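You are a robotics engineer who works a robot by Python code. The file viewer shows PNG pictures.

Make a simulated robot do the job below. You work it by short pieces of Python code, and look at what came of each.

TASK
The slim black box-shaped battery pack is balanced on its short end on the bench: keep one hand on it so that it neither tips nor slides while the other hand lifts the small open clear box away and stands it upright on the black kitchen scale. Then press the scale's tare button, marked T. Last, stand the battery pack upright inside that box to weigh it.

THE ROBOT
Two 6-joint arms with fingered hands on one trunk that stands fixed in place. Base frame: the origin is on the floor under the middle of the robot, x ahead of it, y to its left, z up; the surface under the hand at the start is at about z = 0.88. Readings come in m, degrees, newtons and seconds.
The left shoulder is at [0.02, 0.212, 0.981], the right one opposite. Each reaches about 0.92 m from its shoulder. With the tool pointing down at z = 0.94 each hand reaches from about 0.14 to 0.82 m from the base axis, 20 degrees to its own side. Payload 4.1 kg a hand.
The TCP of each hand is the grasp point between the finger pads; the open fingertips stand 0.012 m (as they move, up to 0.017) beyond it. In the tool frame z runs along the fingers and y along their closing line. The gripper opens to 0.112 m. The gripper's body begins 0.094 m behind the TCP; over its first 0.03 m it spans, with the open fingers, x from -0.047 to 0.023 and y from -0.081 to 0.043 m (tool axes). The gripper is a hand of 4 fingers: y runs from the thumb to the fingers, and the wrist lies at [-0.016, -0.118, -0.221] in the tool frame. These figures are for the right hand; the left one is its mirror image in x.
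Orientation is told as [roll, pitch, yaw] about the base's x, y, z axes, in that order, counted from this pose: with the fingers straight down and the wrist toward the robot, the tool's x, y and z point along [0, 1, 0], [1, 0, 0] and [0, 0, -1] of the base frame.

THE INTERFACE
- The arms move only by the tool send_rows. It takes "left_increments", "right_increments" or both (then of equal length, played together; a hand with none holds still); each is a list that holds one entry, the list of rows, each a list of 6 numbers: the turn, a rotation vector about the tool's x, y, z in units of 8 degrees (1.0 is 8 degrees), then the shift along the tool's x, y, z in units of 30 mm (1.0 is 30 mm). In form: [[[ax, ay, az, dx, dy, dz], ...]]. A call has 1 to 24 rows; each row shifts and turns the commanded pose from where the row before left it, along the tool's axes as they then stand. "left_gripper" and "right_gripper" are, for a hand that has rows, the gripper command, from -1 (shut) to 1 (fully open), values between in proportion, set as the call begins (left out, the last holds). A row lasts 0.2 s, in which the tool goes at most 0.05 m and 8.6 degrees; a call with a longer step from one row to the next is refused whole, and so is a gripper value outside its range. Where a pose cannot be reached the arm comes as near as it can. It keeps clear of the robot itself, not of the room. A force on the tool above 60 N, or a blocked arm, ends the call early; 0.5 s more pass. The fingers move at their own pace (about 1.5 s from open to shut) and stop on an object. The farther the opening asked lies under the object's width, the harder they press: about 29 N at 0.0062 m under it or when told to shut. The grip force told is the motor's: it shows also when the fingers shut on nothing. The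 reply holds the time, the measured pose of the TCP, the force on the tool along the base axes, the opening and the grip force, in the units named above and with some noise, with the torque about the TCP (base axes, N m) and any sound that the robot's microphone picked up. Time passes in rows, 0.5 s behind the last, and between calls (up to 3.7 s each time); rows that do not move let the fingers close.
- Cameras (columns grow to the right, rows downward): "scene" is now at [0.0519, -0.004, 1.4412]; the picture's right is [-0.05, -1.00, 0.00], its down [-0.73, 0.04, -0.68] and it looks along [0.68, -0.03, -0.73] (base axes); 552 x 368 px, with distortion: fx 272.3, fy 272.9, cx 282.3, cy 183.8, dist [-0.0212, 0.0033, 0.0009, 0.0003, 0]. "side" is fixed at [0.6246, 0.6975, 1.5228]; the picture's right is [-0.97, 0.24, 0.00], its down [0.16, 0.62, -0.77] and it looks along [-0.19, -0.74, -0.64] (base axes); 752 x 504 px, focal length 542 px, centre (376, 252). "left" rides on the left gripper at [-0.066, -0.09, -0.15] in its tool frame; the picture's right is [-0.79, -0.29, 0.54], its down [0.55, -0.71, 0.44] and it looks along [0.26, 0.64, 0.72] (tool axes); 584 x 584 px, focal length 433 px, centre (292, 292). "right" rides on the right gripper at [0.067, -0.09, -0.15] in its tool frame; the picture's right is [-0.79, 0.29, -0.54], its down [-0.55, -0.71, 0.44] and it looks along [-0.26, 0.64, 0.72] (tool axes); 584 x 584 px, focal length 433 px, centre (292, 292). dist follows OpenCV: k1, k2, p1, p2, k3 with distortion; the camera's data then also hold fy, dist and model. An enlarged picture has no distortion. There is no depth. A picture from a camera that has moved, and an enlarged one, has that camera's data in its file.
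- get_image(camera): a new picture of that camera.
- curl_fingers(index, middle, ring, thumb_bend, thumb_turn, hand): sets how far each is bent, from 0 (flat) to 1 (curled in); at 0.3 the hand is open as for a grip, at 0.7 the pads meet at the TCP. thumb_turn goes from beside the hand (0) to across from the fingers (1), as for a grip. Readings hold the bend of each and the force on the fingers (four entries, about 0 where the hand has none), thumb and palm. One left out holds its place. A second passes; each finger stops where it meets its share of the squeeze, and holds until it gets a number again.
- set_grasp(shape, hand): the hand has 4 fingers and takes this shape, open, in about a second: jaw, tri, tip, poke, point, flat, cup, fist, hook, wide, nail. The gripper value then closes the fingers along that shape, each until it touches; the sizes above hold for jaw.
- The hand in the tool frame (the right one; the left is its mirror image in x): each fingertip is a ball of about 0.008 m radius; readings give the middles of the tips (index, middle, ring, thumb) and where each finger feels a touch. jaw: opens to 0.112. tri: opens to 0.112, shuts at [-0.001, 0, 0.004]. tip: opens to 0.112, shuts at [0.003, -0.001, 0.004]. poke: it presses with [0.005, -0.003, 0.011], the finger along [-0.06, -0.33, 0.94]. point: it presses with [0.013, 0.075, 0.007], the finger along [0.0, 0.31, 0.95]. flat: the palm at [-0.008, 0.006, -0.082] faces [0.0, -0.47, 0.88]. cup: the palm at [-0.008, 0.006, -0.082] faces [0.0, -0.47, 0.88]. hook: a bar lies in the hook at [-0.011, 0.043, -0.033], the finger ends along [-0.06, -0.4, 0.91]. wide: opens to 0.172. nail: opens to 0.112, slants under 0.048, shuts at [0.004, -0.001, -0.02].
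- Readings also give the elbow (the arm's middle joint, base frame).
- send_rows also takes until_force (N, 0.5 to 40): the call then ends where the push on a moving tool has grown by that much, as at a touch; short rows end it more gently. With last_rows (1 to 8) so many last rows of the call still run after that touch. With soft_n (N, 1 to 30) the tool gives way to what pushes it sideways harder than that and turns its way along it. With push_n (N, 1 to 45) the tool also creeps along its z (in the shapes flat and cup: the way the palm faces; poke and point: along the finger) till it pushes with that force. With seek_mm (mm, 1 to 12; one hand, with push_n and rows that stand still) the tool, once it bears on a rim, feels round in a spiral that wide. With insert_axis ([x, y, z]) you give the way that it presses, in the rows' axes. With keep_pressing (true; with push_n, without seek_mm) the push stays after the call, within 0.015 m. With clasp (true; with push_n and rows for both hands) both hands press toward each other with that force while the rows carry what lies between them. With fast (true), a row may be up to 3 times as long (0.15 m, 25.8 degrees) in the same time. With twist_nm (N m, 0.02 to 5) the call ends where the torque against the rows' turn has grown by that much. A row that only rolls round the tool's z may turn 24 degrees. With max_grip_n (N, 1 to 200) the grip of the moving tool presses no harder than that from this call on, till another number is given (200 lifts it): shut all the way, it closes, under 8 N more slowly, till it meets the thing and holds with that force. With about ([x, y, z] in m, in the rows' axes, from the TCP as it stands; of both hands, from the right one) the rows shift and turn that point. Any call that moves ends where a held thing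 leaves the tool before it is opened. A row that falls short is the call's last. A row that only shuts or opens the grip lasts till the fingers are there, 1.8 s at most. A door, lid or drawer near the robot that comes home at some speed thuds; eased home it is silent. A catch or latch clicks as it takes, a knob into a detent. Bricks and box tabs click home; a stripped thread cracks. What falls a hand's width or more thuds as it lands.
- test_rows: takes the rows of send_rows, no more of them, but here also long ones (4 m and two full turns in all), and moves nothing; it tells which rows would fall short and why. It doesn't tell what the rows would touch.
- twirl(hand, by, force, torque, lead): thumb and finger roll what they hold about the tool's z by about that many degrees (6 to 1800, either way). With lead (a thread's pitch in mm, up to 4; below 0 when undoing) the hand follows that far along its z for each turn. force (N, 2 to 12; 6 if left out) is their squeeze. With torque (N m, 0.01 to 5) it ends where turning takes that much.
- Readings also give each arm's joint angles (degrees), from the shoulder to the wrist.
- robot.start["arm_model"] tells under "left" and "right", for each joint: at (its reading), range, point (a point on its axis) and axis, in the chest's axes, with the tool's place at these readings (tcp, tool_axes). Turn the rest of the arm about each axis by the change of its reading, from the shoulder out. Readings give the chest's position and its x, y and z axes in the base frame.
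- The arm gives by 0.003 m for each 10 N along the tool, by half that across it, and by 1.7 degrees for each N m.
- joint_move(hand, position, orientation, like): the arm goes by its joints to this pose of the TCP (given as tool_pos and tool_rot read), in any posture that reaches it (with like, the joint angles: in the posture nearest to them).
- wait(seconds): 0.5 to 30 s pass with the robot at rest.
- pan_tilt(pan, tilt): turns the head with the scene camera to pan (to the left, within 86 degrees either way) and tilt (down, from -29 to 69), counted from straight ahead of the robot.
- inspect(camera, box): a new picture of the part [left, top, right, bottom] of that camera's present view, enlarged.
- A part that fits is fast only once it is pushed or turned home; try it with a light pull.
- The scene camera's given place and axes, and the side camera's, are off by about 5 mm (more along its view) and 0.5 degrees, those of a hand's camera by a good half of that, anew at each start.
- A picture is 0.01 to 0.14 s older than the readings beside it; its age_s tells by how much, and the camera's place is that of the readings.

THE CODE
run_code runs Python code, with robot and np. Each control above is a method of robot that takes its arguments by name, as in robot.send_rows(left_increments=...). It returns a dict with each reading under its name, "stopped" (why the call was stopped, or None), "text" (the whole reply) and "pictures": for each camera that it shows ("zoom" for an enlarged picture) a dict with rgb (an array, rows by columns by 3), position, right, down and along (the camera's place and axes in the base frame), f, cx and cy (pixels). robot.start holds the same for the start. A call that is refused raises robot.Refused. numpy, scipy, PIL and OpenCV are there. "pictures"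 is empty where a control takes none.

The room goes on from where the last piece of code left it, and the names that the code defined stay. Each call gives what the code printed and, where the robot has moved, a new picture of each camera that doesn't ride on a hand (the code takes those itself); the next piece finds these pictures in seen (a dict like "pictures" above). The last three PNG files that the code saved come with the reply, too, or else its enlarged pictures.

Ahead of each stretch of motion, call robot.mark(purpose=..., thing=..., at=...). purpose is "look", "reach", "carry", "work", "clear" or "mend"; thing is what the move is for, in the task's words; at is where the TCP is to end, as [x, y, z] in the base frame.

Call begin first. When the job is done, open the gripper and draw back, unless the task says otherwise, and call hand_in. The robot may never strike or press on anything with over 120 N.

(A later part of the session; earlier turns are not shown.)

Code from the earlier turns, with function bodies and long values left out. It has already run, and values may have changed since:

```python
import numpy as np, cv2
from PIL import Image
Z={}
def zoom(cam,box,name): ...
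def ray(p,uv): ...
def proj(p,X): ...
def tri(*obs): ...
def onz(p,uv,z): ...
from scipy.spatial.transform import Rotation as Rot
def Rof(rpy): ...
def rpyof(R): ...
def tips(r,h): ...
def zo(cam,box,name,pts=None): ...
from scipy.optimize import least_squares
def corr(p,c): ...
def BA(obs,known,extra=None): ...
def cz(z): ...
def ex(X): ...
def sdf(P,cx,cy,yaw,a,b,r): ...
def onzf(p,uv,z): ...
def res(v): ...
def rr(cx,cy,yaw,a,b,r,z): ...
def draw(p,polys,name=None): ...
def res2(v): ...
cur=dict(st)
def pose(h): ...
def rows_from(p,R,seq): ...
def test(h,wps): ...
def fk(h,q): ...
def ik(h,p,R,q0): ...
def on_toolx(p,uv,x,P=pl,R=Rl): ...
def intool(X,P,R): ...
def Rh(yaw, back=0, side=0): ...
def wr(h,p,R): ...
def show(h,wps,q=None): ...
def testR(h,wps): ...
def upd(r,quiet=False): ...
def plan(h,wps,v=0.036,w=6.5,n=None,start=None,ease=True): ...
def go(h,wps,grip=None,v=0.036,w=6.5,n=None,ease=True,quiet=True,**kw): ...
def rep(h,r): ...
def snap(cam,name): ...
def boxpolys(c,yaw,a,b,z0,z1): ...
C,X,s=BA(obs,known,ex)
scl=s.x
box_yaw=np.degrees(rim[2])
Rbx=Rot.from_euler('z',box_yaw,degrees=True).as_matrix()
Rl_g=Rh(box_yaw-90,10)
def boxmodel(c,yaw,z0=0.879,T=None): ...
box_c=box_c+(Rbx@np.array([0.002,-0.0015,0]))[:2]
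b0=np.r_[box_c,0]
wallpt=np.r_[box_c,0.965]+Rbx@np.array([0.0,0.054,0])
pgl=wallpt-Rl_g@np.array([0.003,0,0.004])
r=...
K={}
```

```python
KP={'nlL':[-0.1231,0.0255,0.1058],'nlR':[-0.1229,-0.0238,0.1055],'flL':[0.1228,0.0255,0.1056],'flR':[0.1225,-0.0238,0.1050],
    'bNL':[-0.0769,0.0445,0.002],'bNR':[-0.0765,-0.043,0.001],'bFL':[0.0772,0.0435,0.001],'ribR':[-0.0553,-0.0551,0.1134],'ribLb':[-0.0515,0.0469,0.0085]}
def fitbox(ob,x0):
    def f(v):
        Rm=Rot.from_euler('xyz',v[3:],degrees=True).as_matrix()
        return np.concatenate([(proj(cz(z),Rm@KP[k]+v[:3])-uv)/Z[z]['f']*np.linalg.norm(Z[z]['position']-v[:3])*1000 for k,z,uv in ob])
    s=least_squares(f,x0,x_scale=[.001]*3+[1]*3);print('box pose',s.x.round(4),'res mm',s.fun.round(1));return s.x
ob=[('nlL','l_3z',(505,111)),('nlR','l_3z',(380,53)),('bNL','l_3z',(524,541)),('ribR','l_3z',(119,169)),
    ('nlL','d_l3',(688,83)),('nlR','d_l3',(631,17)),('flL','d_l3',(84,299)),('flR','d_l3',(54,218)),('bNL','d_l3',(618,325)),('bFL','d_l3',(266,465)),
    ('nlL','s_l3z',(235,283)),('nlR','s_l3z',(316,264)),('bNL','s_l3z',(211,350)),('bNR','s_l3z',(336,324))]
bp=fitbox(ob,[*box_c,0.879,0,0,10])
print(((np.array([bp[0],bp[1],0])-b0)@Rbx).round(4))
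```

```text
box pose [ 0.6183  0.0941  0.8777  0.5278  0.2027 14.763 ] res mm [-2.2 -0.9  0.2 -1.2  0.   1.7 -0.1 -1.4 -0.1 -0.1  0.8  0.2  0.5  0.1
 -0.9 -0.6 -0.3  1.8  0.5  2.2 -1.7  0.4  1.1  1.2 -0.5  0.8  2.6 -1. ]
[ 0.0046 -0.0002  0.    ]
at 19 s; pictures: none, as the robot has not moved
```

```python
su=np.array([np.cos(scl[2]),np.sin(scl[2]),0]);sv=np.array([-su[1],su[0],0]);sc0=np.array([scl[0],scl[1],0.897])
bc=sc0+0.012*su+0.004*sv; by_t=27.5
def inhand(bp):
    p,R=pose('left');Rm=Rot.from_euler('xyz',bp[3:],degrees=True).as_matrix()
    return Rm.T@(p-bp[:3]),Rm.T@R
def handfor(c,yaw,rel):
    Rm=Rot.from_euler('z',yaw,degrees=True).as_matrix();return np.array(c)+Rm@rel[0],Rm@rel[1]
bp0=bp.copy();bp0[2]=0.879;bp0[3:5]=0
rel=inhand(bp0)
pt,Rt=handfor(bc,by_t,rel);print(bc,pt,rpyof(Rt))
p,R=pose('left')
wps=[(p+[0,0.002,0.03],R),handfor(np.r_[bp0[:2]*0.8+bc[:2]*0.2,0.934],17,rel),handfor(np.r_[bp0[:2]*0.25+bc[:2]*0.75,0.936],24.5,rel),(pt+[0,0,0.03],Rt)]
rows,seq=plan('left',wps,v=0.022,w=4)
print(len(rows),robot.test_rows(left_increments=[rows])['text'])
robot.mark(purpose='carry',thing='small open clear box',at=[float(x) for x in pt])
r=upd(robot.send_rows(left_increments=[rows]),True);rep('left',r);print(r['right_finger forces'])
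snap('left','l_4')
zoom('left',[230,90,520,380],'l_4z')
```

```text
[0.60095083 0.29909786 0.897     ] [0.57306228 0.34570044 0.9865    ] [  0.4        -10.2        -67.46297412]
13 every row is in reach
left fingertips at the last pose, as now bent (base frame): [[0.569, 0.337, 1.014], [0.585, 0.345, 1.014], [0.601, 0.353, 1.018], [0.569, 0.352, 1.014]]
stopped: None t 22.4
  left tool_pos [0.5722, 0.3461, 1.0162]
  left tool_rot [0.2, -9.7, -67.3]
  left wrist_force [0.0, 0.1, -2.2]
  left ft_torque [0.03, 0.07, 0.02]
  left gripper_width 0.0002
  left grasp_force 29.1
  left bend [0.7, 0.71, 0.72, 0.7, 1.0]
  left finger forces [17.0, 7.7, 2.0, 0.0, 26.7, 0.1]
  left fingertips [[-0.0074, 0.0073, 0.0041], [0.0115, 0.0044, 0.0039], [0.0288, 0.0018, -0.0001], [-0.0023, -0.0072, 0.002]]
  left joint angles [14.1, 38.7, 0.0, 42.8, 26.8, 87.4, -83.2]
  left_touch [[-0.0085, 0.0028, 0.0027], [0.0098, -0.001, 0.0024], [0.0273, -0.0029, -0.0026], [-0.0001, -0.0016, 0.0038]]
  right_touch [[0.0115, 0.0379, -0.0151], [-0.0115, 0.0347, 0.0034], None, [-0.0001, -0.0349, 0.0051]]
[2.5, 3.3, 0.0, 0.0, 5.8, 0.0]
l_4z {'position': array([0.4664, 0.4258, 1.1494]), 'right': array([-0.8035, -0.1281, -0.5813]), 'down': array([ 0.2701,  0.7919, -0.5477]), 'along': array([ 0.5305, -0.5971, -0.6017]), 'f': 872.1, 'cx': 124.9, 'cy': 406.8, 'age_s': 0.124, 'rgb': (584, 584, 3)}
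at 22 s; pictures: scene, side, l_4.png, l_4z.png
```

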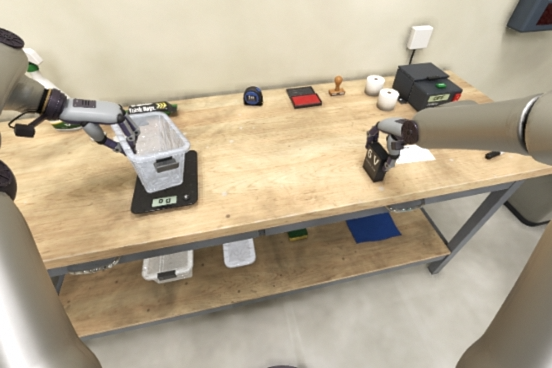

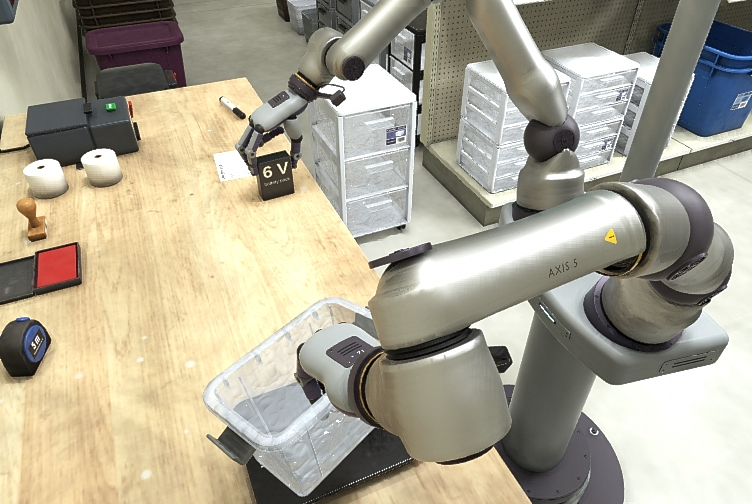

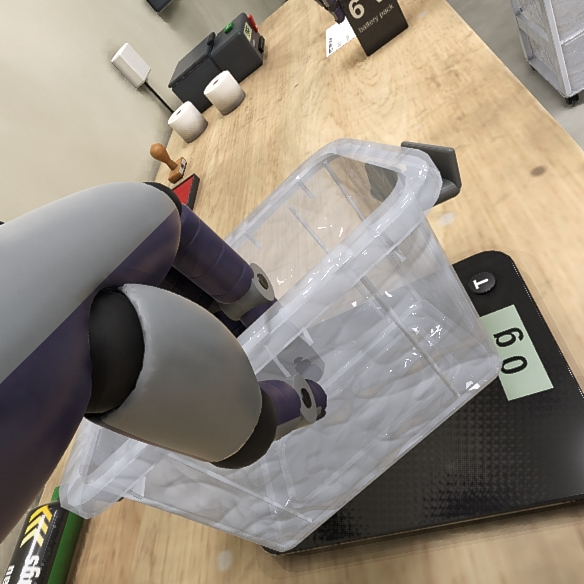

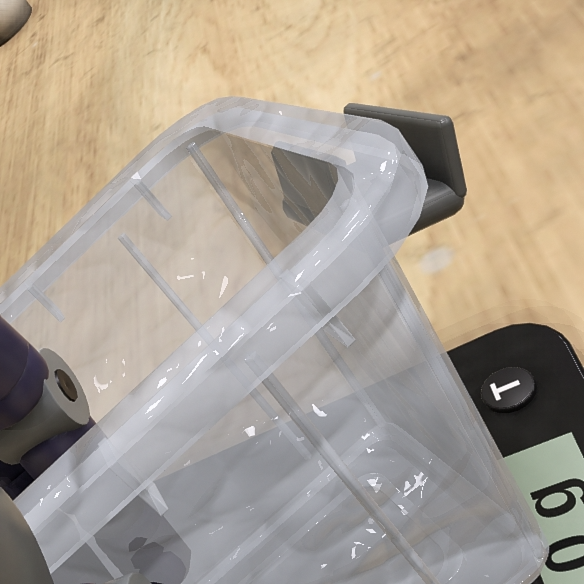

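```python
zoom('scene',[110,100,210,220],'s_l4z')
zoom('side',[190,285,430,504],'d_l4')
zoom('left',[230,300,514,584],'l_4y')
```

```text
s_l4z {'position': array([ 0.052 , -0.0039,  1.4412]), 'right': array([-4.820e-02, -9.988e-01,  1.000e-04]), 'down': array([-0.7312,  0.0352, -0.6812]), 'along': array([ 0.6804, -0.0329, -0.7321]), 'f': 838.2, 'cx': 655.6, 'cy': 260.4, 'age_s': 0.112, 'rgb': (372, 552, 3)}
d_l4 {'position': array([0.6246, 0.6975, 1.5228]), 'right': array([-0.9696,  0.2446,  0.    ]), 'down': array([ 0.1572,  0.6231, -0.7662]), 'along': array([-0.1874, -0.7429, -0.6427]), 'f': 1246.8, 'cx': 527.9, 'cy': -75.9, 'age_s': 0.094, 'rgb': (504, 752, 3)}
l_4y {'position': array([0.4664, 0.4258, 1.1494]), 'right': array([-0.8035, -0.1281, -0.5813]), 'down': array([ 0.2701,  0.7919, -0.5477]), 'along': array([ 0.5305, -0.5971, -0.6017]), 'f': 890.6, 'cx': 127.5, 'cy': -16.5, 'age_s': 0.124, 'rgb': (584, 584, 3)}
at 22 s; pictures: s_l4z.png, d_l4.png, l_4y.png
```

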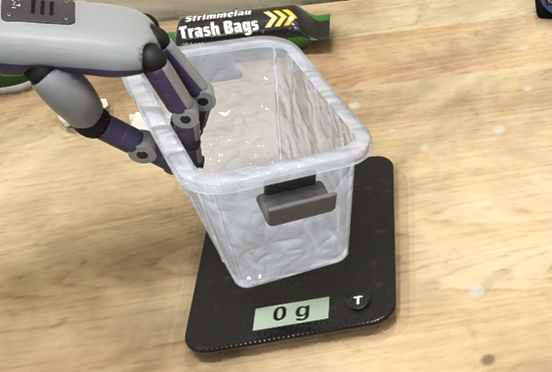

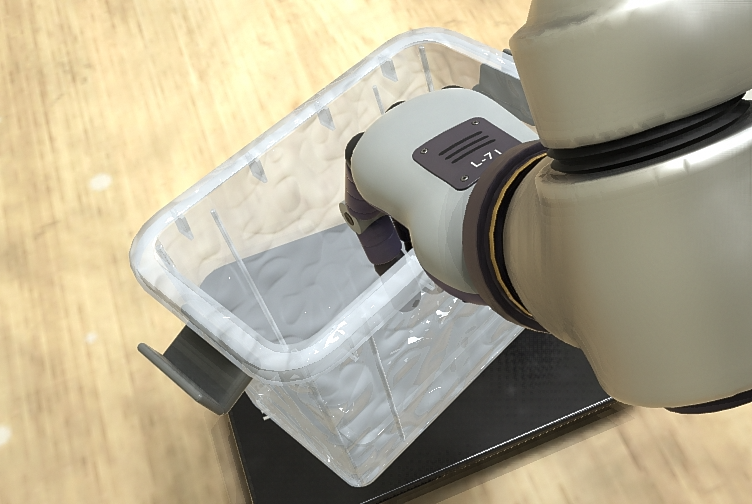

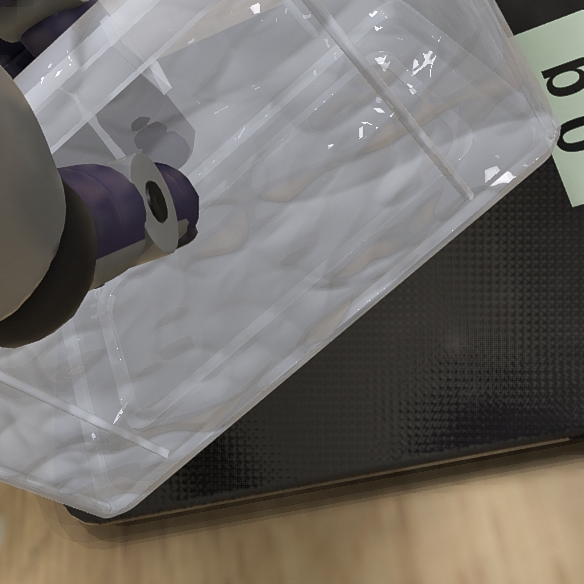

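```python
ob=[('nlL','l_4z',(451,119)),('nlR','l_4z',(347,105)),('ribR','l_4z',(122,238)),('bNL','l_4y',(555,140)),('ribLb','l_4y',(471,197)),('bFL','l_4y',(112,514)),
    ('flL','d_l4',(161,356)),('flR','d_l4',(140,346)),('bFL','d_l4',(358,485)),
    ('nlL','s_l4z',(269,215)),('nlR','s_l4z',(335,198)),('bNL','s_l4z',(243,287)),('bNR','s_l4z',(347,258))]
bp=fitbox(ob,[*bc[:2],0.92,10,0,30])
ob=[o for o in ob if o[0] not in('flL','flR')]
bp=fitbox(ob,bp)
Rm=Rot.from_euler('xyz',bp[3:],degrees=True).as_matrix()
print(np.array([Rm@[sx*0.079,sy*0.045,0]+bp[:3] for sx in(1,-1) for sy in (1,-1)]).round(4))
draw(cz('d_l4'),boxmodel(bp[:2],0,bp[2],Rm),'o_d4');draw(cz('s_l4z'),boxmodel(bp[:2],0,bp[2],Rm),'o_s4');draw(cz('l_4'),boxmodel(bp[:2],0,bp[2],Rm),'o_l4')
rel=inhand(bp);pt,Rt=handfor(bc,by_t,rel);print(pt,rpyof(Rt))
show('left',[(pt+[0,0,0.015],Rt),(pt,Rt),(pt+[0,0,0.06],Rt)])
```

```text
box pose [ 0.5943  0.3158  0.9184 14.6655  0.4658 32.0248] res mm [-2.1 -1.6  2.7 -0.4  3.5 -2.8  0.3  2.6 -1.5  1.7 -4.2 -3.9 12.5 14.9
 -6.2 -9.1 -3.6 -1.2  1.6 -3.9  5.  -0.1 -4.9 -0.7 -0.5  3.5]
box pose [ 0.5948  0.316   0.9182 11.4175  0.0779 34.0504] res mm [ 0.5  0.   1.3 -0.3  0.3 -2.3  0.7  1.7  0.4  1.6 -0.6 -0.3  0.2  1.7
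 -0.2 -1.6  2.2 -2.1 -0.6  1.6  1.7 -0.7]
[[0.6355 0.3968 0.927 ]
 [0.6849 0.3237 0.9091]
 [0.5046 0.3083 0.9272]
 [0.554  0.2352 0.9094]]
[0.57323687 0.34807138 0.98565846] [  2.66981523 -20.86742121 -74.49689815]
left [0.573 0.348 1.001] [  3. -21. -74.] [ 20.  43.   0.  39.  39.  94. -94.] cost 0.0 d 0.628
left [0.573 0.348 0.986] [  3. -21. -74.] [ 21.  43.  -0.  41.  39.  92. -96.] cost 0.0 d 0.624
left [0.573 0.348 1.046] [  3. -21. -74.] [ 19.  44.  -0.  28.  40. 100. -86.] cost 0.0 d 0.643
at 22 s; pictures: o_d4.png, o_s4.png, o_l4.png
```

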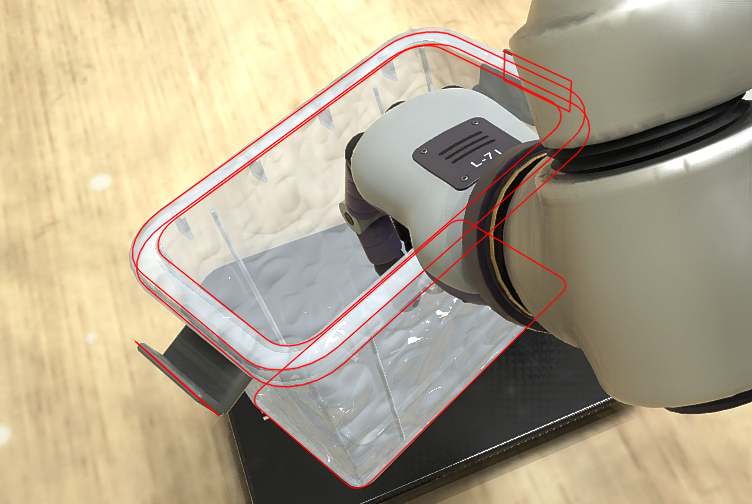

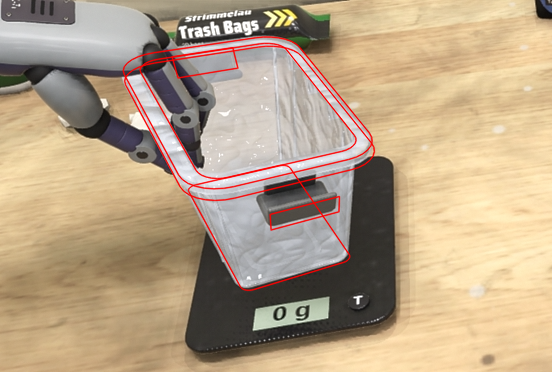

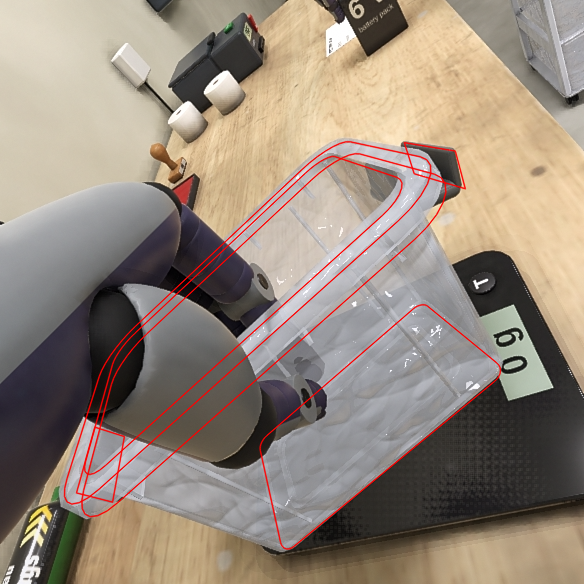

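```python
robot.mark(purpose='carry',thing='small open clear box',at=[float(x) for x in pt])
r=go('left',[(pt+[0,0,0.011],Rt)],v=0.01,w=3.5)
zoom('left',[230,90,520,380],'l_5z')
a=np.asarray(Z['l_4z']['rgb']).astype(float);b=np.asarray(Z['l_5z']['rgb']).astype(float)
Image.fromarray(((a+b)/2).astype(np.uint8)).save('mix.png')
zoom('scene',[110,100,210,220],'s_l5z')
draw(cz('s_l5z'),boxmodel(bc[:2],by_t,0.908),'o_s5');
```

```text
stopped: None t 23.9
  left tool_pos [0.5736, 0.3467, 0.9969]
  left tool_rot [2.7, -20.9, -74.2]
  left wrist_force [0.9, 0.2, -2.7]
  left ft_torque [0.08, 0.0, 0.02]
  left gripper_width 0.0002
  left grasp_force 29.2
  left bend [0.7, 0.71, 0.72, 0.7, 1.0]
  left finger forces [18.1, 8.6, 2.5, 0.1, 29.3, 0.0]
  left fingertips [[-0.0074, 0.0073, 0.0041], [0.0115, 0.0044, 0.0039], [0.0288, 0.0018, -0.0001], [-0.0006, -0.0067, 0.003]]
  left joint angles [20.2, 42.9, 0.0, 39.8, 39.1, 92.6, -94.5]
  left_touch [[-0.0078, 0.0025, 0.0031], [0.0093, -0.0005, 0.0014], [0.0266, -0.003, -0.0021], [-0.0005, -0.0015, 0.0044]]
  right_touch [[0.0115, 0.0392, -0.0152], [-0.0111, 0.0356, 0.0043], None, [0.0007, -0.0358, 0.0041]]
l_5z {'position': array([0.4655, 0.4588, 1.1007]), 'right': array([-0.7542, -0.148 , -0.6397]), 'down': array([ 0.4101,  0.6548, -0.6349]), 'along': array([ 0.5128, -0.7412, -0.4332]), 'f': 872.1, 'cx': 124.9, 'cy': 406.8, 'age_s': 0.1, 'rgb': (584, 584, 3)}
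s_l5z {'position': array([ 0.052 , -0.0039,  1.4412]), 'right': array([-0.0482, -0.9988,  0.    ]), 'down': array([-0.7313,  0.0352, -0.6812]), 'along': array([ 0.6804, -0.0328, -0.7321]), 'f': 838.2, 'cx': 655.6, 'cy': 260.4, 'age_s': 0.122, 'rgb': (372, 552, 3)}
at 24 s; pictures: scene, side, mix.png, s_l5z.png, o_s5.png
```

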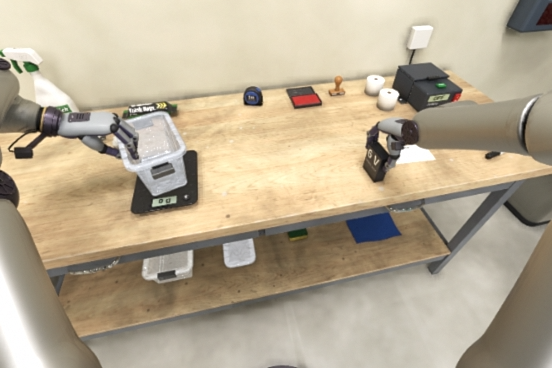

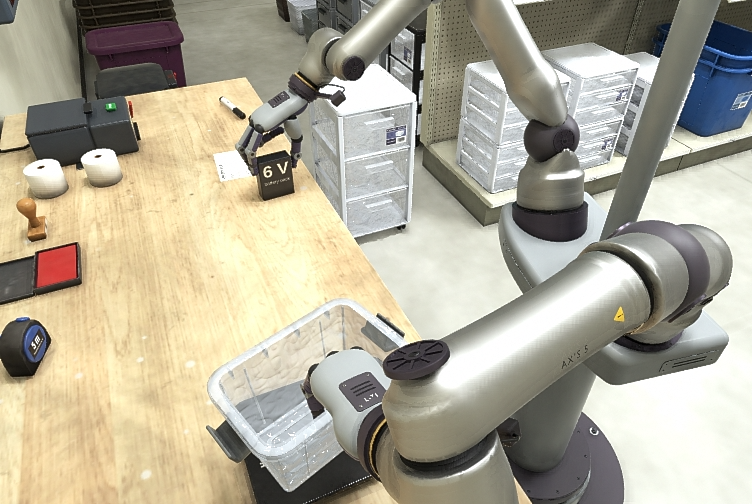

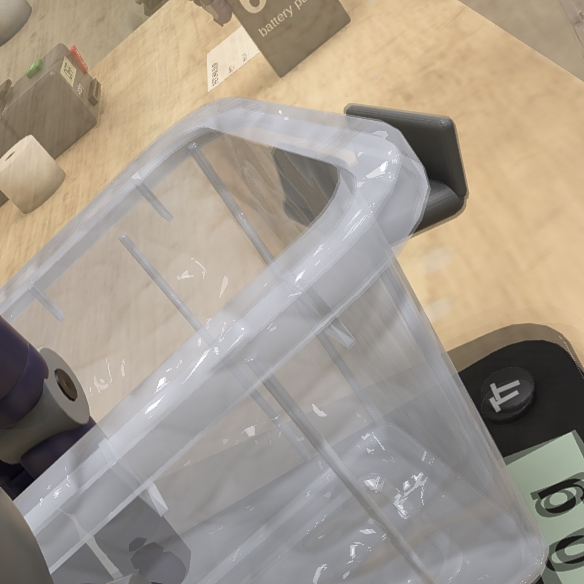

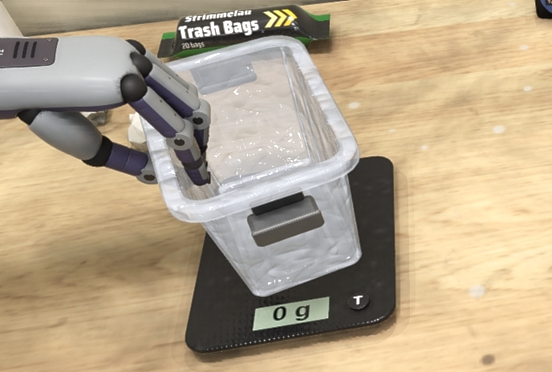

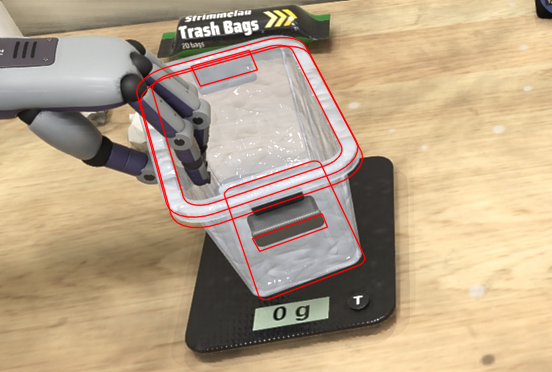

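```python
p,R=pose('left')
robot.mark(purpose='carry',thing='small open clear box',at=[float(x) for x in pt])
r=go('left',[(p+[0,0,-0.015],R)],n=7,ease=False,until_force=3.5)
zoom('scene',[110,100,210,220],'s_l6z')
draw(cz('s_l6z'),boxmodel(bc[:2],by_t,0.897),'o_s6');snap('left','l_6');
```

```text
stopped: stopped in row 7 (left hand): the force on the tool changed by as much as was asked; the commanded pose now lies on the row's line, as far along as the tool got t 26.1
  left tool_pos [0.5736, 0.3483, 0.9855]
  left tool_rot [2.7, -20.9, -74.2]
  left wrist_force [0.6, -0.7, 0.1]
  left ft_torque [0.07, 0.05, 0.01]
  left gripper_width 0.0002
  left grasp_force 29.3
  left bend [0.7, 0.71, 0.72, 0.7, 1.0]
  left finger forces [18.5, 8.7, 2.3, 0.0, 29.4, 0.0]
  left fingertips [[-0.0074, 0.0073, 0.0041], [0.0115, 0.0044, 0.0039], [0.0288, 0.0018, -0.0001], [-0.0014, -0.0072, 0.0017]]
  left joint angles [20.6, 43.0, 0.0, 41.8, 39.1, 91.2, -96.2]
  left_touch [[-0.007, 0.0025, 0.0026], [0.0102, -0.0005, 0.0039], [0.0262, -0.0031, -0.0013], [-0.0007, -0.0017, 0.0041]]
  right_touch [[0.011, 0.0384, -0.0149], [-0.0106, 0.0354, 0.0031], None, [-0.0002, -0.0349, 0.0042]]
s_l6z {'position': array([ 0.0519, -0.004 ,  1.4412]), 'right': array([-0.0482, -0.9988,  0.    ]), 'down': array([-0.7312,  0.0353, -0.6812]), 'along': array([ 0.6805, -0.0328, -0.7321]), 'f': 838.2, 'cx': 655.6, 'cy': 260.4, 'age_s': 0.105, 'rgb': (372, 552, 3)}
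at 26 s; pictures: scene, side, s_l6z.png, o_s6.png, l_6.png
```

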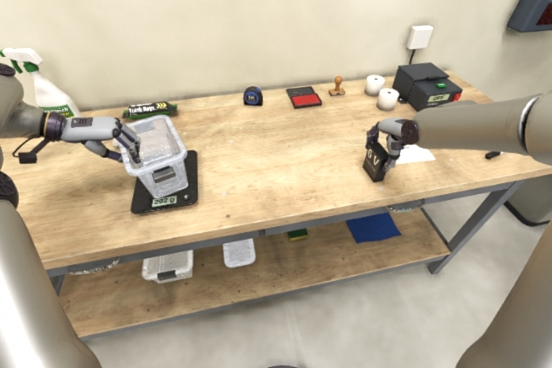

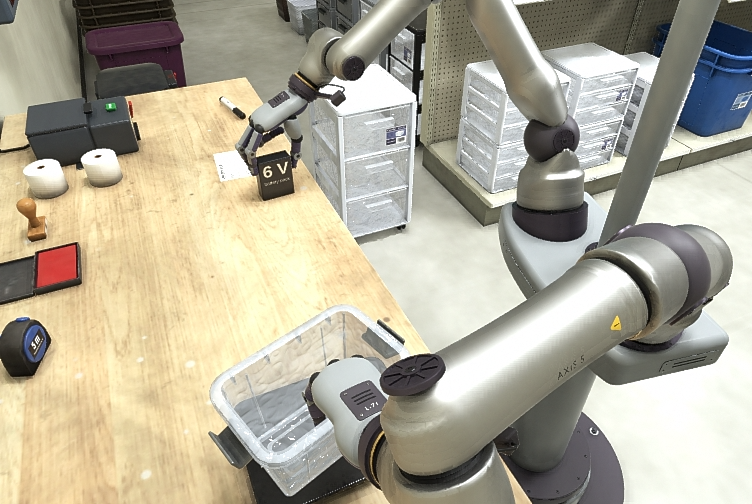

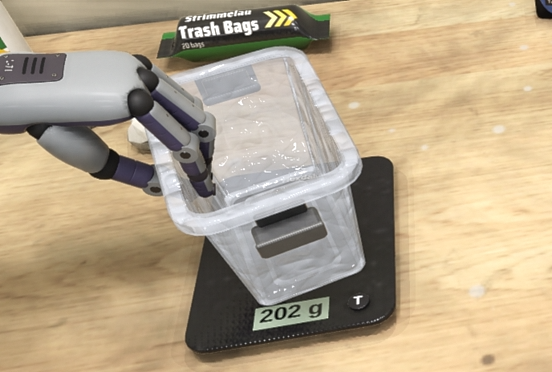

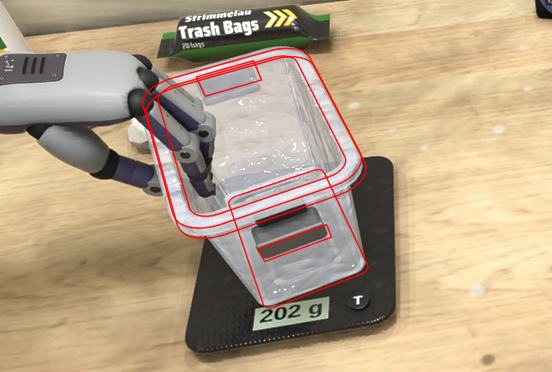

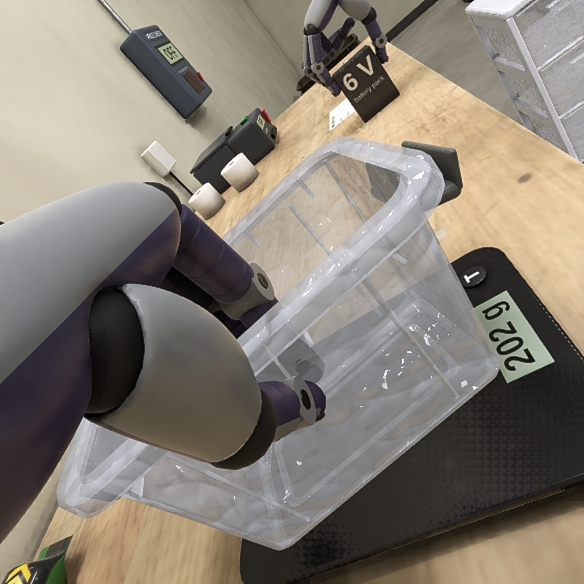

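```python
Tb=X['T'].copy();print(Tb)
ptip=np.array([-0.013,0.075,0.007]);fdir=np.array([0,0.31,0.95])
q0=np.array([-17,15,0,139,-87,40,117.])
for y in [28,40,50,60]:
  for b in [0,5,10]:
    R=Rh(y,b);tcp=Tb-R@ptip
    show('left',[(tcp,R)],q0)
```

```text
[0.51509627 0.22543454 0.89937282]
left [0.443 0.202 0.906] [ 0.  0. 28.] [-16.  16.   0. 144. -99.  42. 129.] cost 0.0 d 0.348
left [0.442 0.202 0.9  ] [ 0. -5. 28.] [ -15.   17.    0.  148. -110.   47.  140.] cost 0.0 d 0.327
left [0.443 0.202 0.893] [ -0. -10.  28.] [ -14.   19.    0.  151. -119.   53.  149.] cost 0.0 d 0.307
left [0.449 0.187 0.906] [ 0.  0. 40.] [-23.  20.  -0. 139. -86.  50. 134.] cost 0.0 d 0.37
left [0.449 0.187 0.9  ] [ 0. -5. 40.] [-23.  22.   0. 143. -94.  54. 143.] cost 0.0 d 0.354
left [0.449 0.187 0.893] [  0. -10.  40.] [ -23.   24.   -0.  146. -101.   59.  151.] cost 0.0 d 0.339
left [0.457 0.176 0.906] [ 0.  0. 50.] [-27.  25.   0. 134. -76.  56. 138.] cost 0.0 d 0.396
left [0.457 0.176 0.9  ] [ 0. -5. 50.] [-28.  27.   0. 136. -82.  59. 145.] cost 0.0 d 0.383
left [0.457 0.176 0.893] [ -0. -10.  50.] [-29.  29.   0. 139. -87.  63. 152.] cost 0.0 d 0.372
left [0.466 0.167 0.906] [ 0.  0. 60.] [-29.  29.   0. 127. -68.  62. 140.] cost 0.0 d 0.425
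left [0.466 0.167 0.9  ] [ 0. -5. 60.] [-30.  31.   0. 129. -72.  65. 147.] cost 0.0 d 0.416
left [0.466 0.167 0.893] [ -0. -10.  60.] [-31.  34.  -0. 131. -76.  68. 152.] cost 0.0 d 0.409
at 26 s; pictures: none, as the robot has not moved
```

```python
Rp=Rh(45,3)
tcp_press=Tb-Rp@ptip
hov=tcp_press-Rp@fdir*0.09-0.022*np.array([np.cos(np.radians(35)),np.sin(np.radians(35)),0])
p,R=pose('left')
out=np.array([-np.sin(np.radians(by_t)),np.cos(np.radians(by_t)),0])
up=p+out*0.012+[0,0,0.068]
wps=[(up,R),(up+[-0.06,-0.02,0.022],Rh(-45,14)),(np.array([0.43,0.235,1.06]),Rh(5,5)),(hov,Rp)]
rows,seq=plan('left',wps,v=0.032,w=7.8)
print(len(rows),hov,robot.test_rows(left_increments=[rows])['text'])
RB=Rot.from_euler('z',by_t,degrees=True).as_matrix()
for q,Q in seq:
    f=[(q+Q@np.array(t)-bc)@RB for t in [(-0.008,0.036,0.004),(0.031,0.036,0),(0,-0.036,0.003)]]
    print(np.round(f,3).tolist())
print(max(np.linalg.norm(r_[:3])*8 for r_ in rows))
```

```text
20 [0.41179781 0.14592352 0.98636068] every row is in reach
left fingertips at the last pose, as now bent (base frame): [[0.421, 0.146, 0.983], [0.406, 0.157, 0.983], [0.392, 0.168, 0.986], [0.407, 0.141, 0.984]]
[[-0.015, 0.025, 0.108], [0.023, 0.019, 0.113], [0.006, 0.09, 0.083]]
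[[-0.014, 0.029, 0.128], [0.024, 0.023, 0.134], [0.007, 0.094, 0.104]]
[[-0.015, 0.034, 0.159], [0.023, 0.028, 0.164], [0.006, 0.099, 0.135]]
[[-0.027, 0.038, 0.176], [0.012, 0.035, 0.181], [-0.012, 0.105, 0.153]]
[[-0.038, 0.039, 0.181], [0.0, 0.042, 0.185], [-0.032, 0.108, 0.16]]
[[-0.049, 0.041, 0.183], [-0.011, 0.048, 0.187], [-0.052, 0.111, 0.164]]
[[-0.06, 0.042, 0.183], [-0.023, 0.054, 0.187], [-0.072, 0.111, 0.167]]
[[-0.071, 0.04, 0.182], [-0.036, 0.057, 0.186], [-0.093, 0.108, 0.167]]
[[-0.085, 0.037, 0.18], [-0.053, 0.058, 0.184], [-0.116, 0.101, 0.167]]
[[-0.1, 0.031, 0.177], [-0.071, 0.056, 0.181], [-0.139, 0.091, 0.166]]
[[-0.116, 0.023, 0.174], [-0.089, 0.052, 0.177], [-0.162, 0.078, 0.165]]
[[-0.13, 0.015, 0.17], [-0.108, 0.047, 0.174], [-0.184, 0.064, 0.162]]
[[-0.143, 0.007, 0.166], [-0.125, 0.042, 0.169], [-0.202, 0.048, 0.159]]
[[-0.153, -0.001, 0.161], [-0.14, 0.035, 0.165], [-0.218, 0.031, 0.156]]
[[-0.163, -0.009, 0.152], [-0.155, 0.029, 0.156], [-0.231, 0.015, 0.148]]
[[-0.173, -0.018, 0.14], [-0.17, 0.021, 0.144], [-0.244, -0.003, 0.136]]
[[-0.183, -0.026, 0.124], [-0.185, 0.013, 0.128], [-0.255, -0.021, 0.121]]
[[-0.193, -0.035, 0.106], [-0.2, 0.003, 0.11], [-0.265, -0.04, 0.103]]
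[[-0.199, -0.042, 0.094], [-0.209, -0.004, 0.098], [-0.27, -0.053, 0.091]]
[[-0.202, -0.045, 0.087], [-0.214, -0.008, 0.091], [-0.273, -0.059, 0.084]]
7.657468384119661
at 26 s; pictures: scene, side
```

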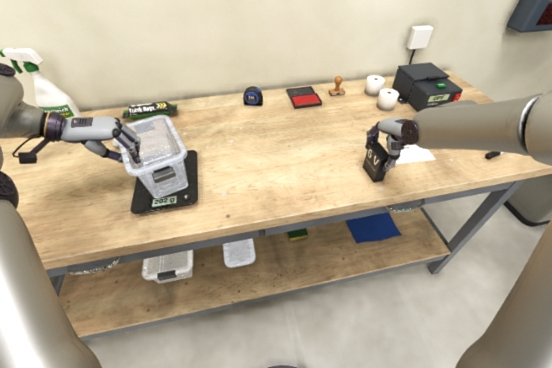

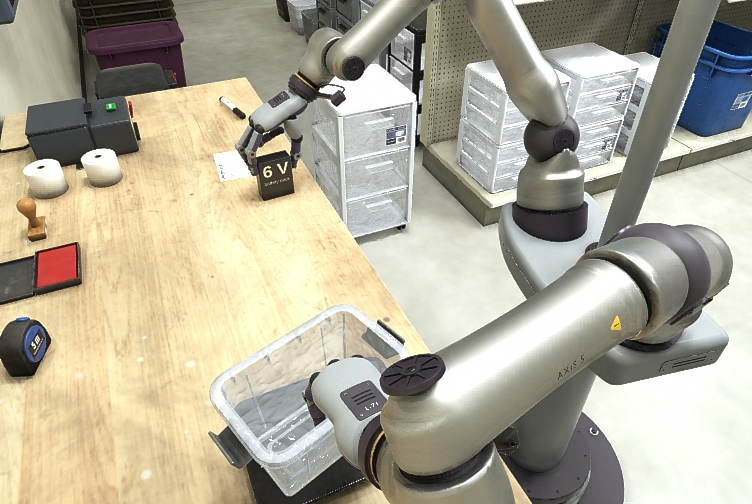

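```python
robot.mark(purpose='clear',thing='small open clear box',at=[float(x) for x in up])
r=upd(robot.send_rows(left_increments=[[[0]*6]*2],left_gripper=-0.33),True);rep('left',r)
assert r['left_gripper_width']>0.048
r=upd(robot.send_rows(left_increments=[rows[:4]]),True);print(r['stopped'],r['left_wrist_force'])
robot.mark(purpose='reach',thing='tare button T',at=[float(x) for x in tcp_press])
r=upd(robot.send_rows(left_increments=[rows[4:]]),True);print(r['stopped'])
r=upd(robot.set_grasp(shape='point',hand='left'),True);rep('left',r)
snap('left','l_7')
zoom('side',[200,270,500,504],'d_l7')
zoom('scene',[110,100,260,240],'s_l7')
```

```text
stopped: None t 28.0
  left tool_pos [0.5736, 0.3483, 0.9855]
  left tool_rot [2.8, -20.9, -74.0]
  left wrist_force [0.9, 0.1, 0.5]
  left ft_torque [-0.03, 0.0, 0.0]
  left gripper_width 0.0561
  left grasp_force 0.0
  left bend [0.49, 0.49, 0.49, 0.51, 1.0]
  left finger forces [0.1, 0.1, 0.1, 0.0, 0.1, 0.0]
  left fingertips [[-0.0092, 0.0357, 0.0046], [0.0112, 0.0366, 0.0047], [0.0318, 0.0369, -0.0002], [0.0005, -0.0364, 0.0031]]
  left joint angles [20.7, 43.1, 0.0, 41.8, 39.2, 91.3, -96.2]
  right_touch [[0.0105, 0.0379, -0.0155], [-0.0117, 0.0355, 0.0036], None, [0.0001, -0.0346, 0.004]]
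None [1.0, -0.2, 0.7]
None
stopped: None t 34.4
  left tool_pos [0.4108, 0.1451, 0.9866]
  left tool_rot [-0.2, -3.0, 44.8]
  left wrist_force [0.4, 0.0, -0.7]
  left ft_torque [-0.03, 0.02, 0.02]
  left gripper_width 0.0003
  left grasp_force 0.0
  left bend [0.23, 0.95, 0.98, 0.99, 0.58]
  left finger forces [0.0, 0.1, 0.0, 0.1, 0.0, 0.1]
  left fingertips [[-0.0138, 0.0777, -0.0026], [0.0111, -0.0223, -0.0413], [0.0268, -0.0263, -0.0522], [-0.0201, 0.037, -0.0296]]
  left joint angles [-40.7, 15.1, 0.0, 134.0, -65.3, 64.5, 128.7]
  right_touch [[0.0112, 0.0374, -0.0155], [-0.0112, 0.0348, 0.0044], None, [0.0, -0.0347, 0.0043]]
d_l7 {'position': array([0.6246, 0.6975, 1.5228]), 'right': array([-0.9696,  0.2446,  0.    ]), 'down': array([ 0.1572,  0.6231, -0.7662]), 'along': array([-0.1874, -0.7429, -0.6427]), 'f': 1166.9, 'cx': 432.0, 'cy': -38.8, 'age_s': 0.102, 'rgb': (504, 752, 3)}
s_l7 {'position': array([ 0.0519, -0.004 ,  1.4412]), 'right': array([-0.0481, -0.9988,  0.    ]), 'down': array([-0.7312,  0.0352, -0.6812]), 'along': array([ 0.6804, -0.0328, -0.7321]), 'f': 718.3, 'cx': 535.1, 'cy': 223.1, 'age_s': 0.12, 'rgb': (372, 552, 3)}
at 34 s; pictures: scene, side, l_7.png, d_l7.png, s_l7.png
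```

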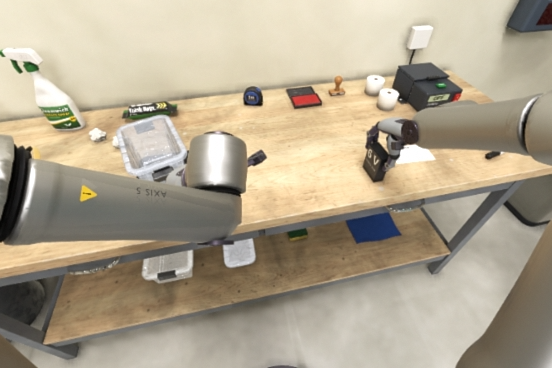

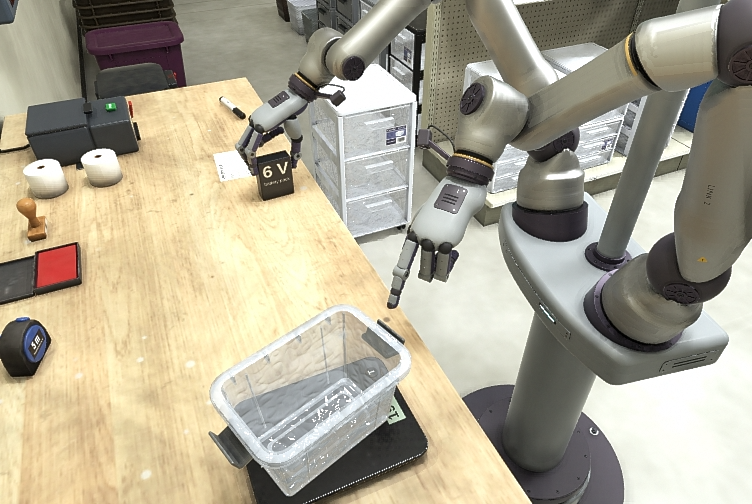

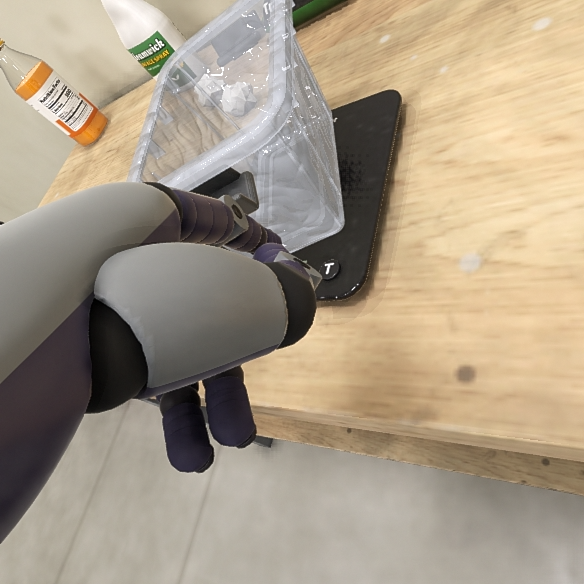

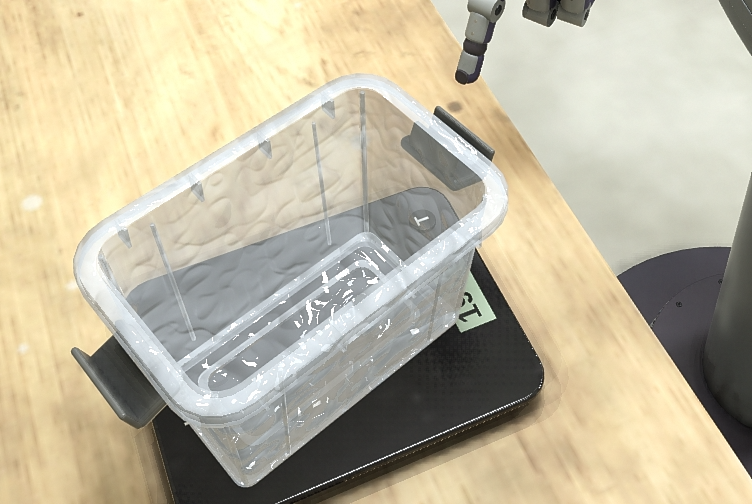

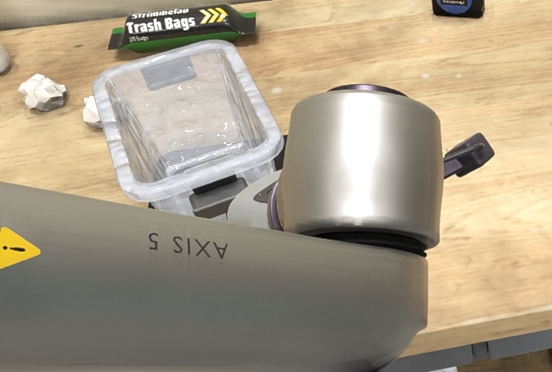

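```python
zoom('left',[270,210,390,330],'l_7z')
u=proj(cz('l_7z'),Tb);print(u)
zoom('side',[340,330,430,430],'d_l7z')
ob=[('nlL','d_l7',(493,153)),('nlR','d_l7',(437,108)),('flR','d_l7',(73,349)),('bFL','d_l7',(243,486)),('ribR','d_l7',(314,124)),('bNR','l_7',(344,229))]
bp=fitbox(ob,[*bc,0,0,27.5])
draw(cz('d_l7'),boxmodel(bc[:2],by_t,0.897),'o_d7');
```

```text
l_7z {'position': array([0.3891, 0.0298, 1.1314]), 'right': array([ 0.3789, -0.7429, -0.5518]), 'down': array([-0.875 , -0.0936, -0.4749]), 'along': array([ 0.3011,  0.6628, -0.6855]), 'f': 2107.7, 'cx': 107.1, 'cy': 399.1, 'age_s': 0.098, 'rgb': (584, 584, 3)}
[288.51557572 294.29462569]
d_l7z {'position': array([0.6246, 0.6975, 1.5228]), 'right': array([-0.9696,  0.2446,  0.    ]), 'down': array([ 0.1572,  0.6231, -0.7662]), 'along': array([-0.1874, -0.7429, -0.6427]), 'f': 2730.4, 'cx': 330.6, 'cy': -393.1, 'age_s': 0.102, 'rgb': (504, 752, 3)}
box pose [ 0.6021  0.301   0.8969  0.0806  0.2612 27.4768] res mm [ 0.9 -0.2  0.4 -1.  -2.1 -0.3  1.   1.6  1.2  0.1  1.3 -0.3]
at 34 s; pictures: l_7z.png, d_l7z.png, o_d7.png
```

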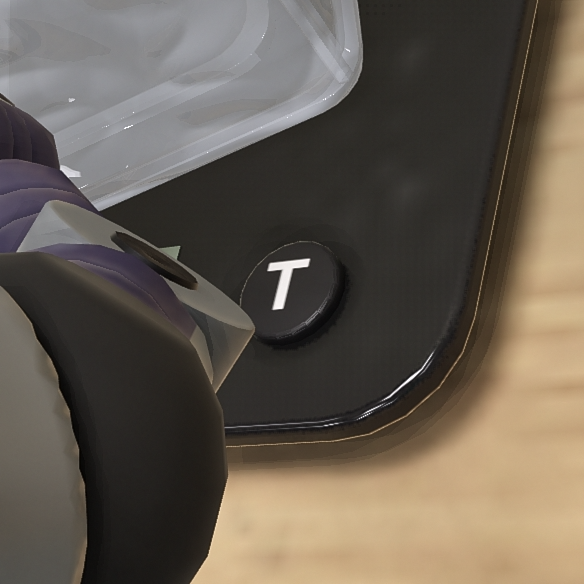

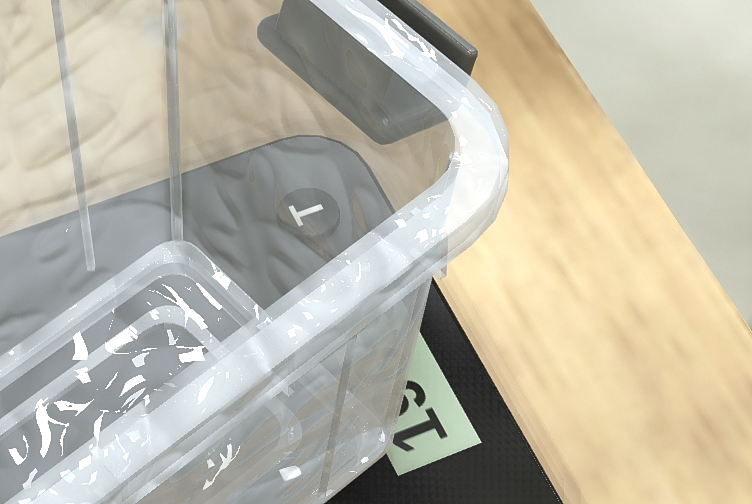

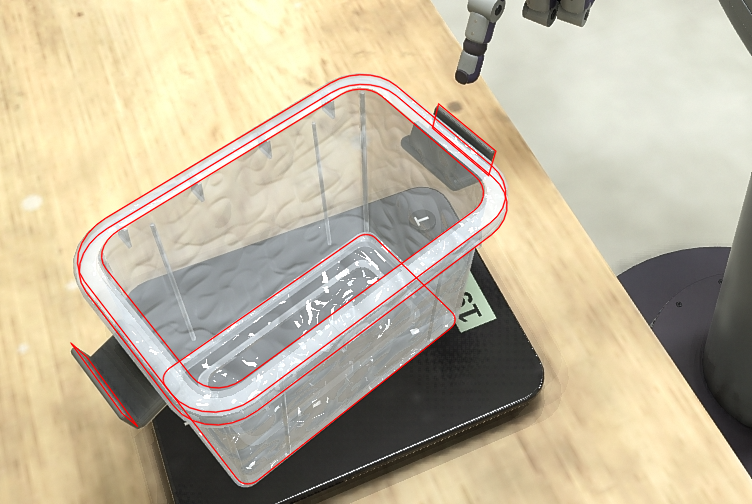

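```python
box2=bp.copy()
Tb2=onzf(cz('l_7z'),(289,289),0.8997);Tb2[:2]=(Tb2[:2]+Tb[:2])/2;print(Tb2)
tipc=np.array(cur['left_fingertips'][0])
tcp_press=Tb2+[0,0,0.008]-Rp@tipc
robot.mark(purpose='reach',thing='tare button T',at=[float(x) for x in tcp_press+[0,0,0.01]])
back=-np.array([np.cos(np.radians(45)),np.sin(np.radians(45)),0])
r=go('left',[(tcp_press+back*0.012+[0,0,0.03],Rp),(tcp_press+[0,0,0.01],Rp)],v=0.02)
print(tips(cur,'left').round(4),tips(cur,'left')[0]-Tb2)
snap('left','l_8')
zoom('side',[340,300,470,430],'d_l8z')
```

```text
[0.5154678  0.22546012 0.8997    ]
stopped: None t 36.3
  left tool_pos [0.4522, 0.1812, 0.9102]
  left tool_rot [0.0, -2.8, 44.9]
  left wrist_force [0.6, -0.4, -0.2]
  left ft_torque [-0.02, 0.01, 0.02]
  left gripper_width 0.1057
  left grasp_force 0.0
  left bend [0.26, 1.0, 1.0, 0.99, 0.87]
  left finger forces [0.0, 0.0, 0.0, 0.1, 0.0, 0.0]
  left fingertips [[-0.0129, 0.0719, -0.001], [0.0116, -0.0236, -0.0504], [0.0274, -0.0275, -0.056], [-0.0196, 0.034, -0.0296]]
  left joint angles [-26.1, 22.5, 0.0, 138.1, -83.8, 55.4, 139.3]
  right_touch [[0.0115, 0.0374, -0.0148], [-0.0109, 0.0356, 0.0043], None, [0.0002, -0.0355, 0.0042]]
[[0.5121 0.2227 0.9147]
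 [0.4256 0.171  0.9594]
 [0.4115 0.1793 0.9648]
 [0.4891 0.1903 0.9414]] [-0.00332783 -0.00274061  0.0150111 ]
d_l8z {'position': array([0.6246, 0.6975, 1.5228]), 'right': array([-0.9696,  0.2446,  0.    ]), 'down': array([ 0.1572,  0.6231, -0.7662]), 'along': array([-0.1874, -0.7429, -0.6427]), 'f': 2100.3, 'cx': 263.6, 'cy': -186.1, 'age_s': 0.127, 'rgb': (504, 752, 3)}
at 36 s; pictures: scene, side, l_8.png, d_l8z.png
```

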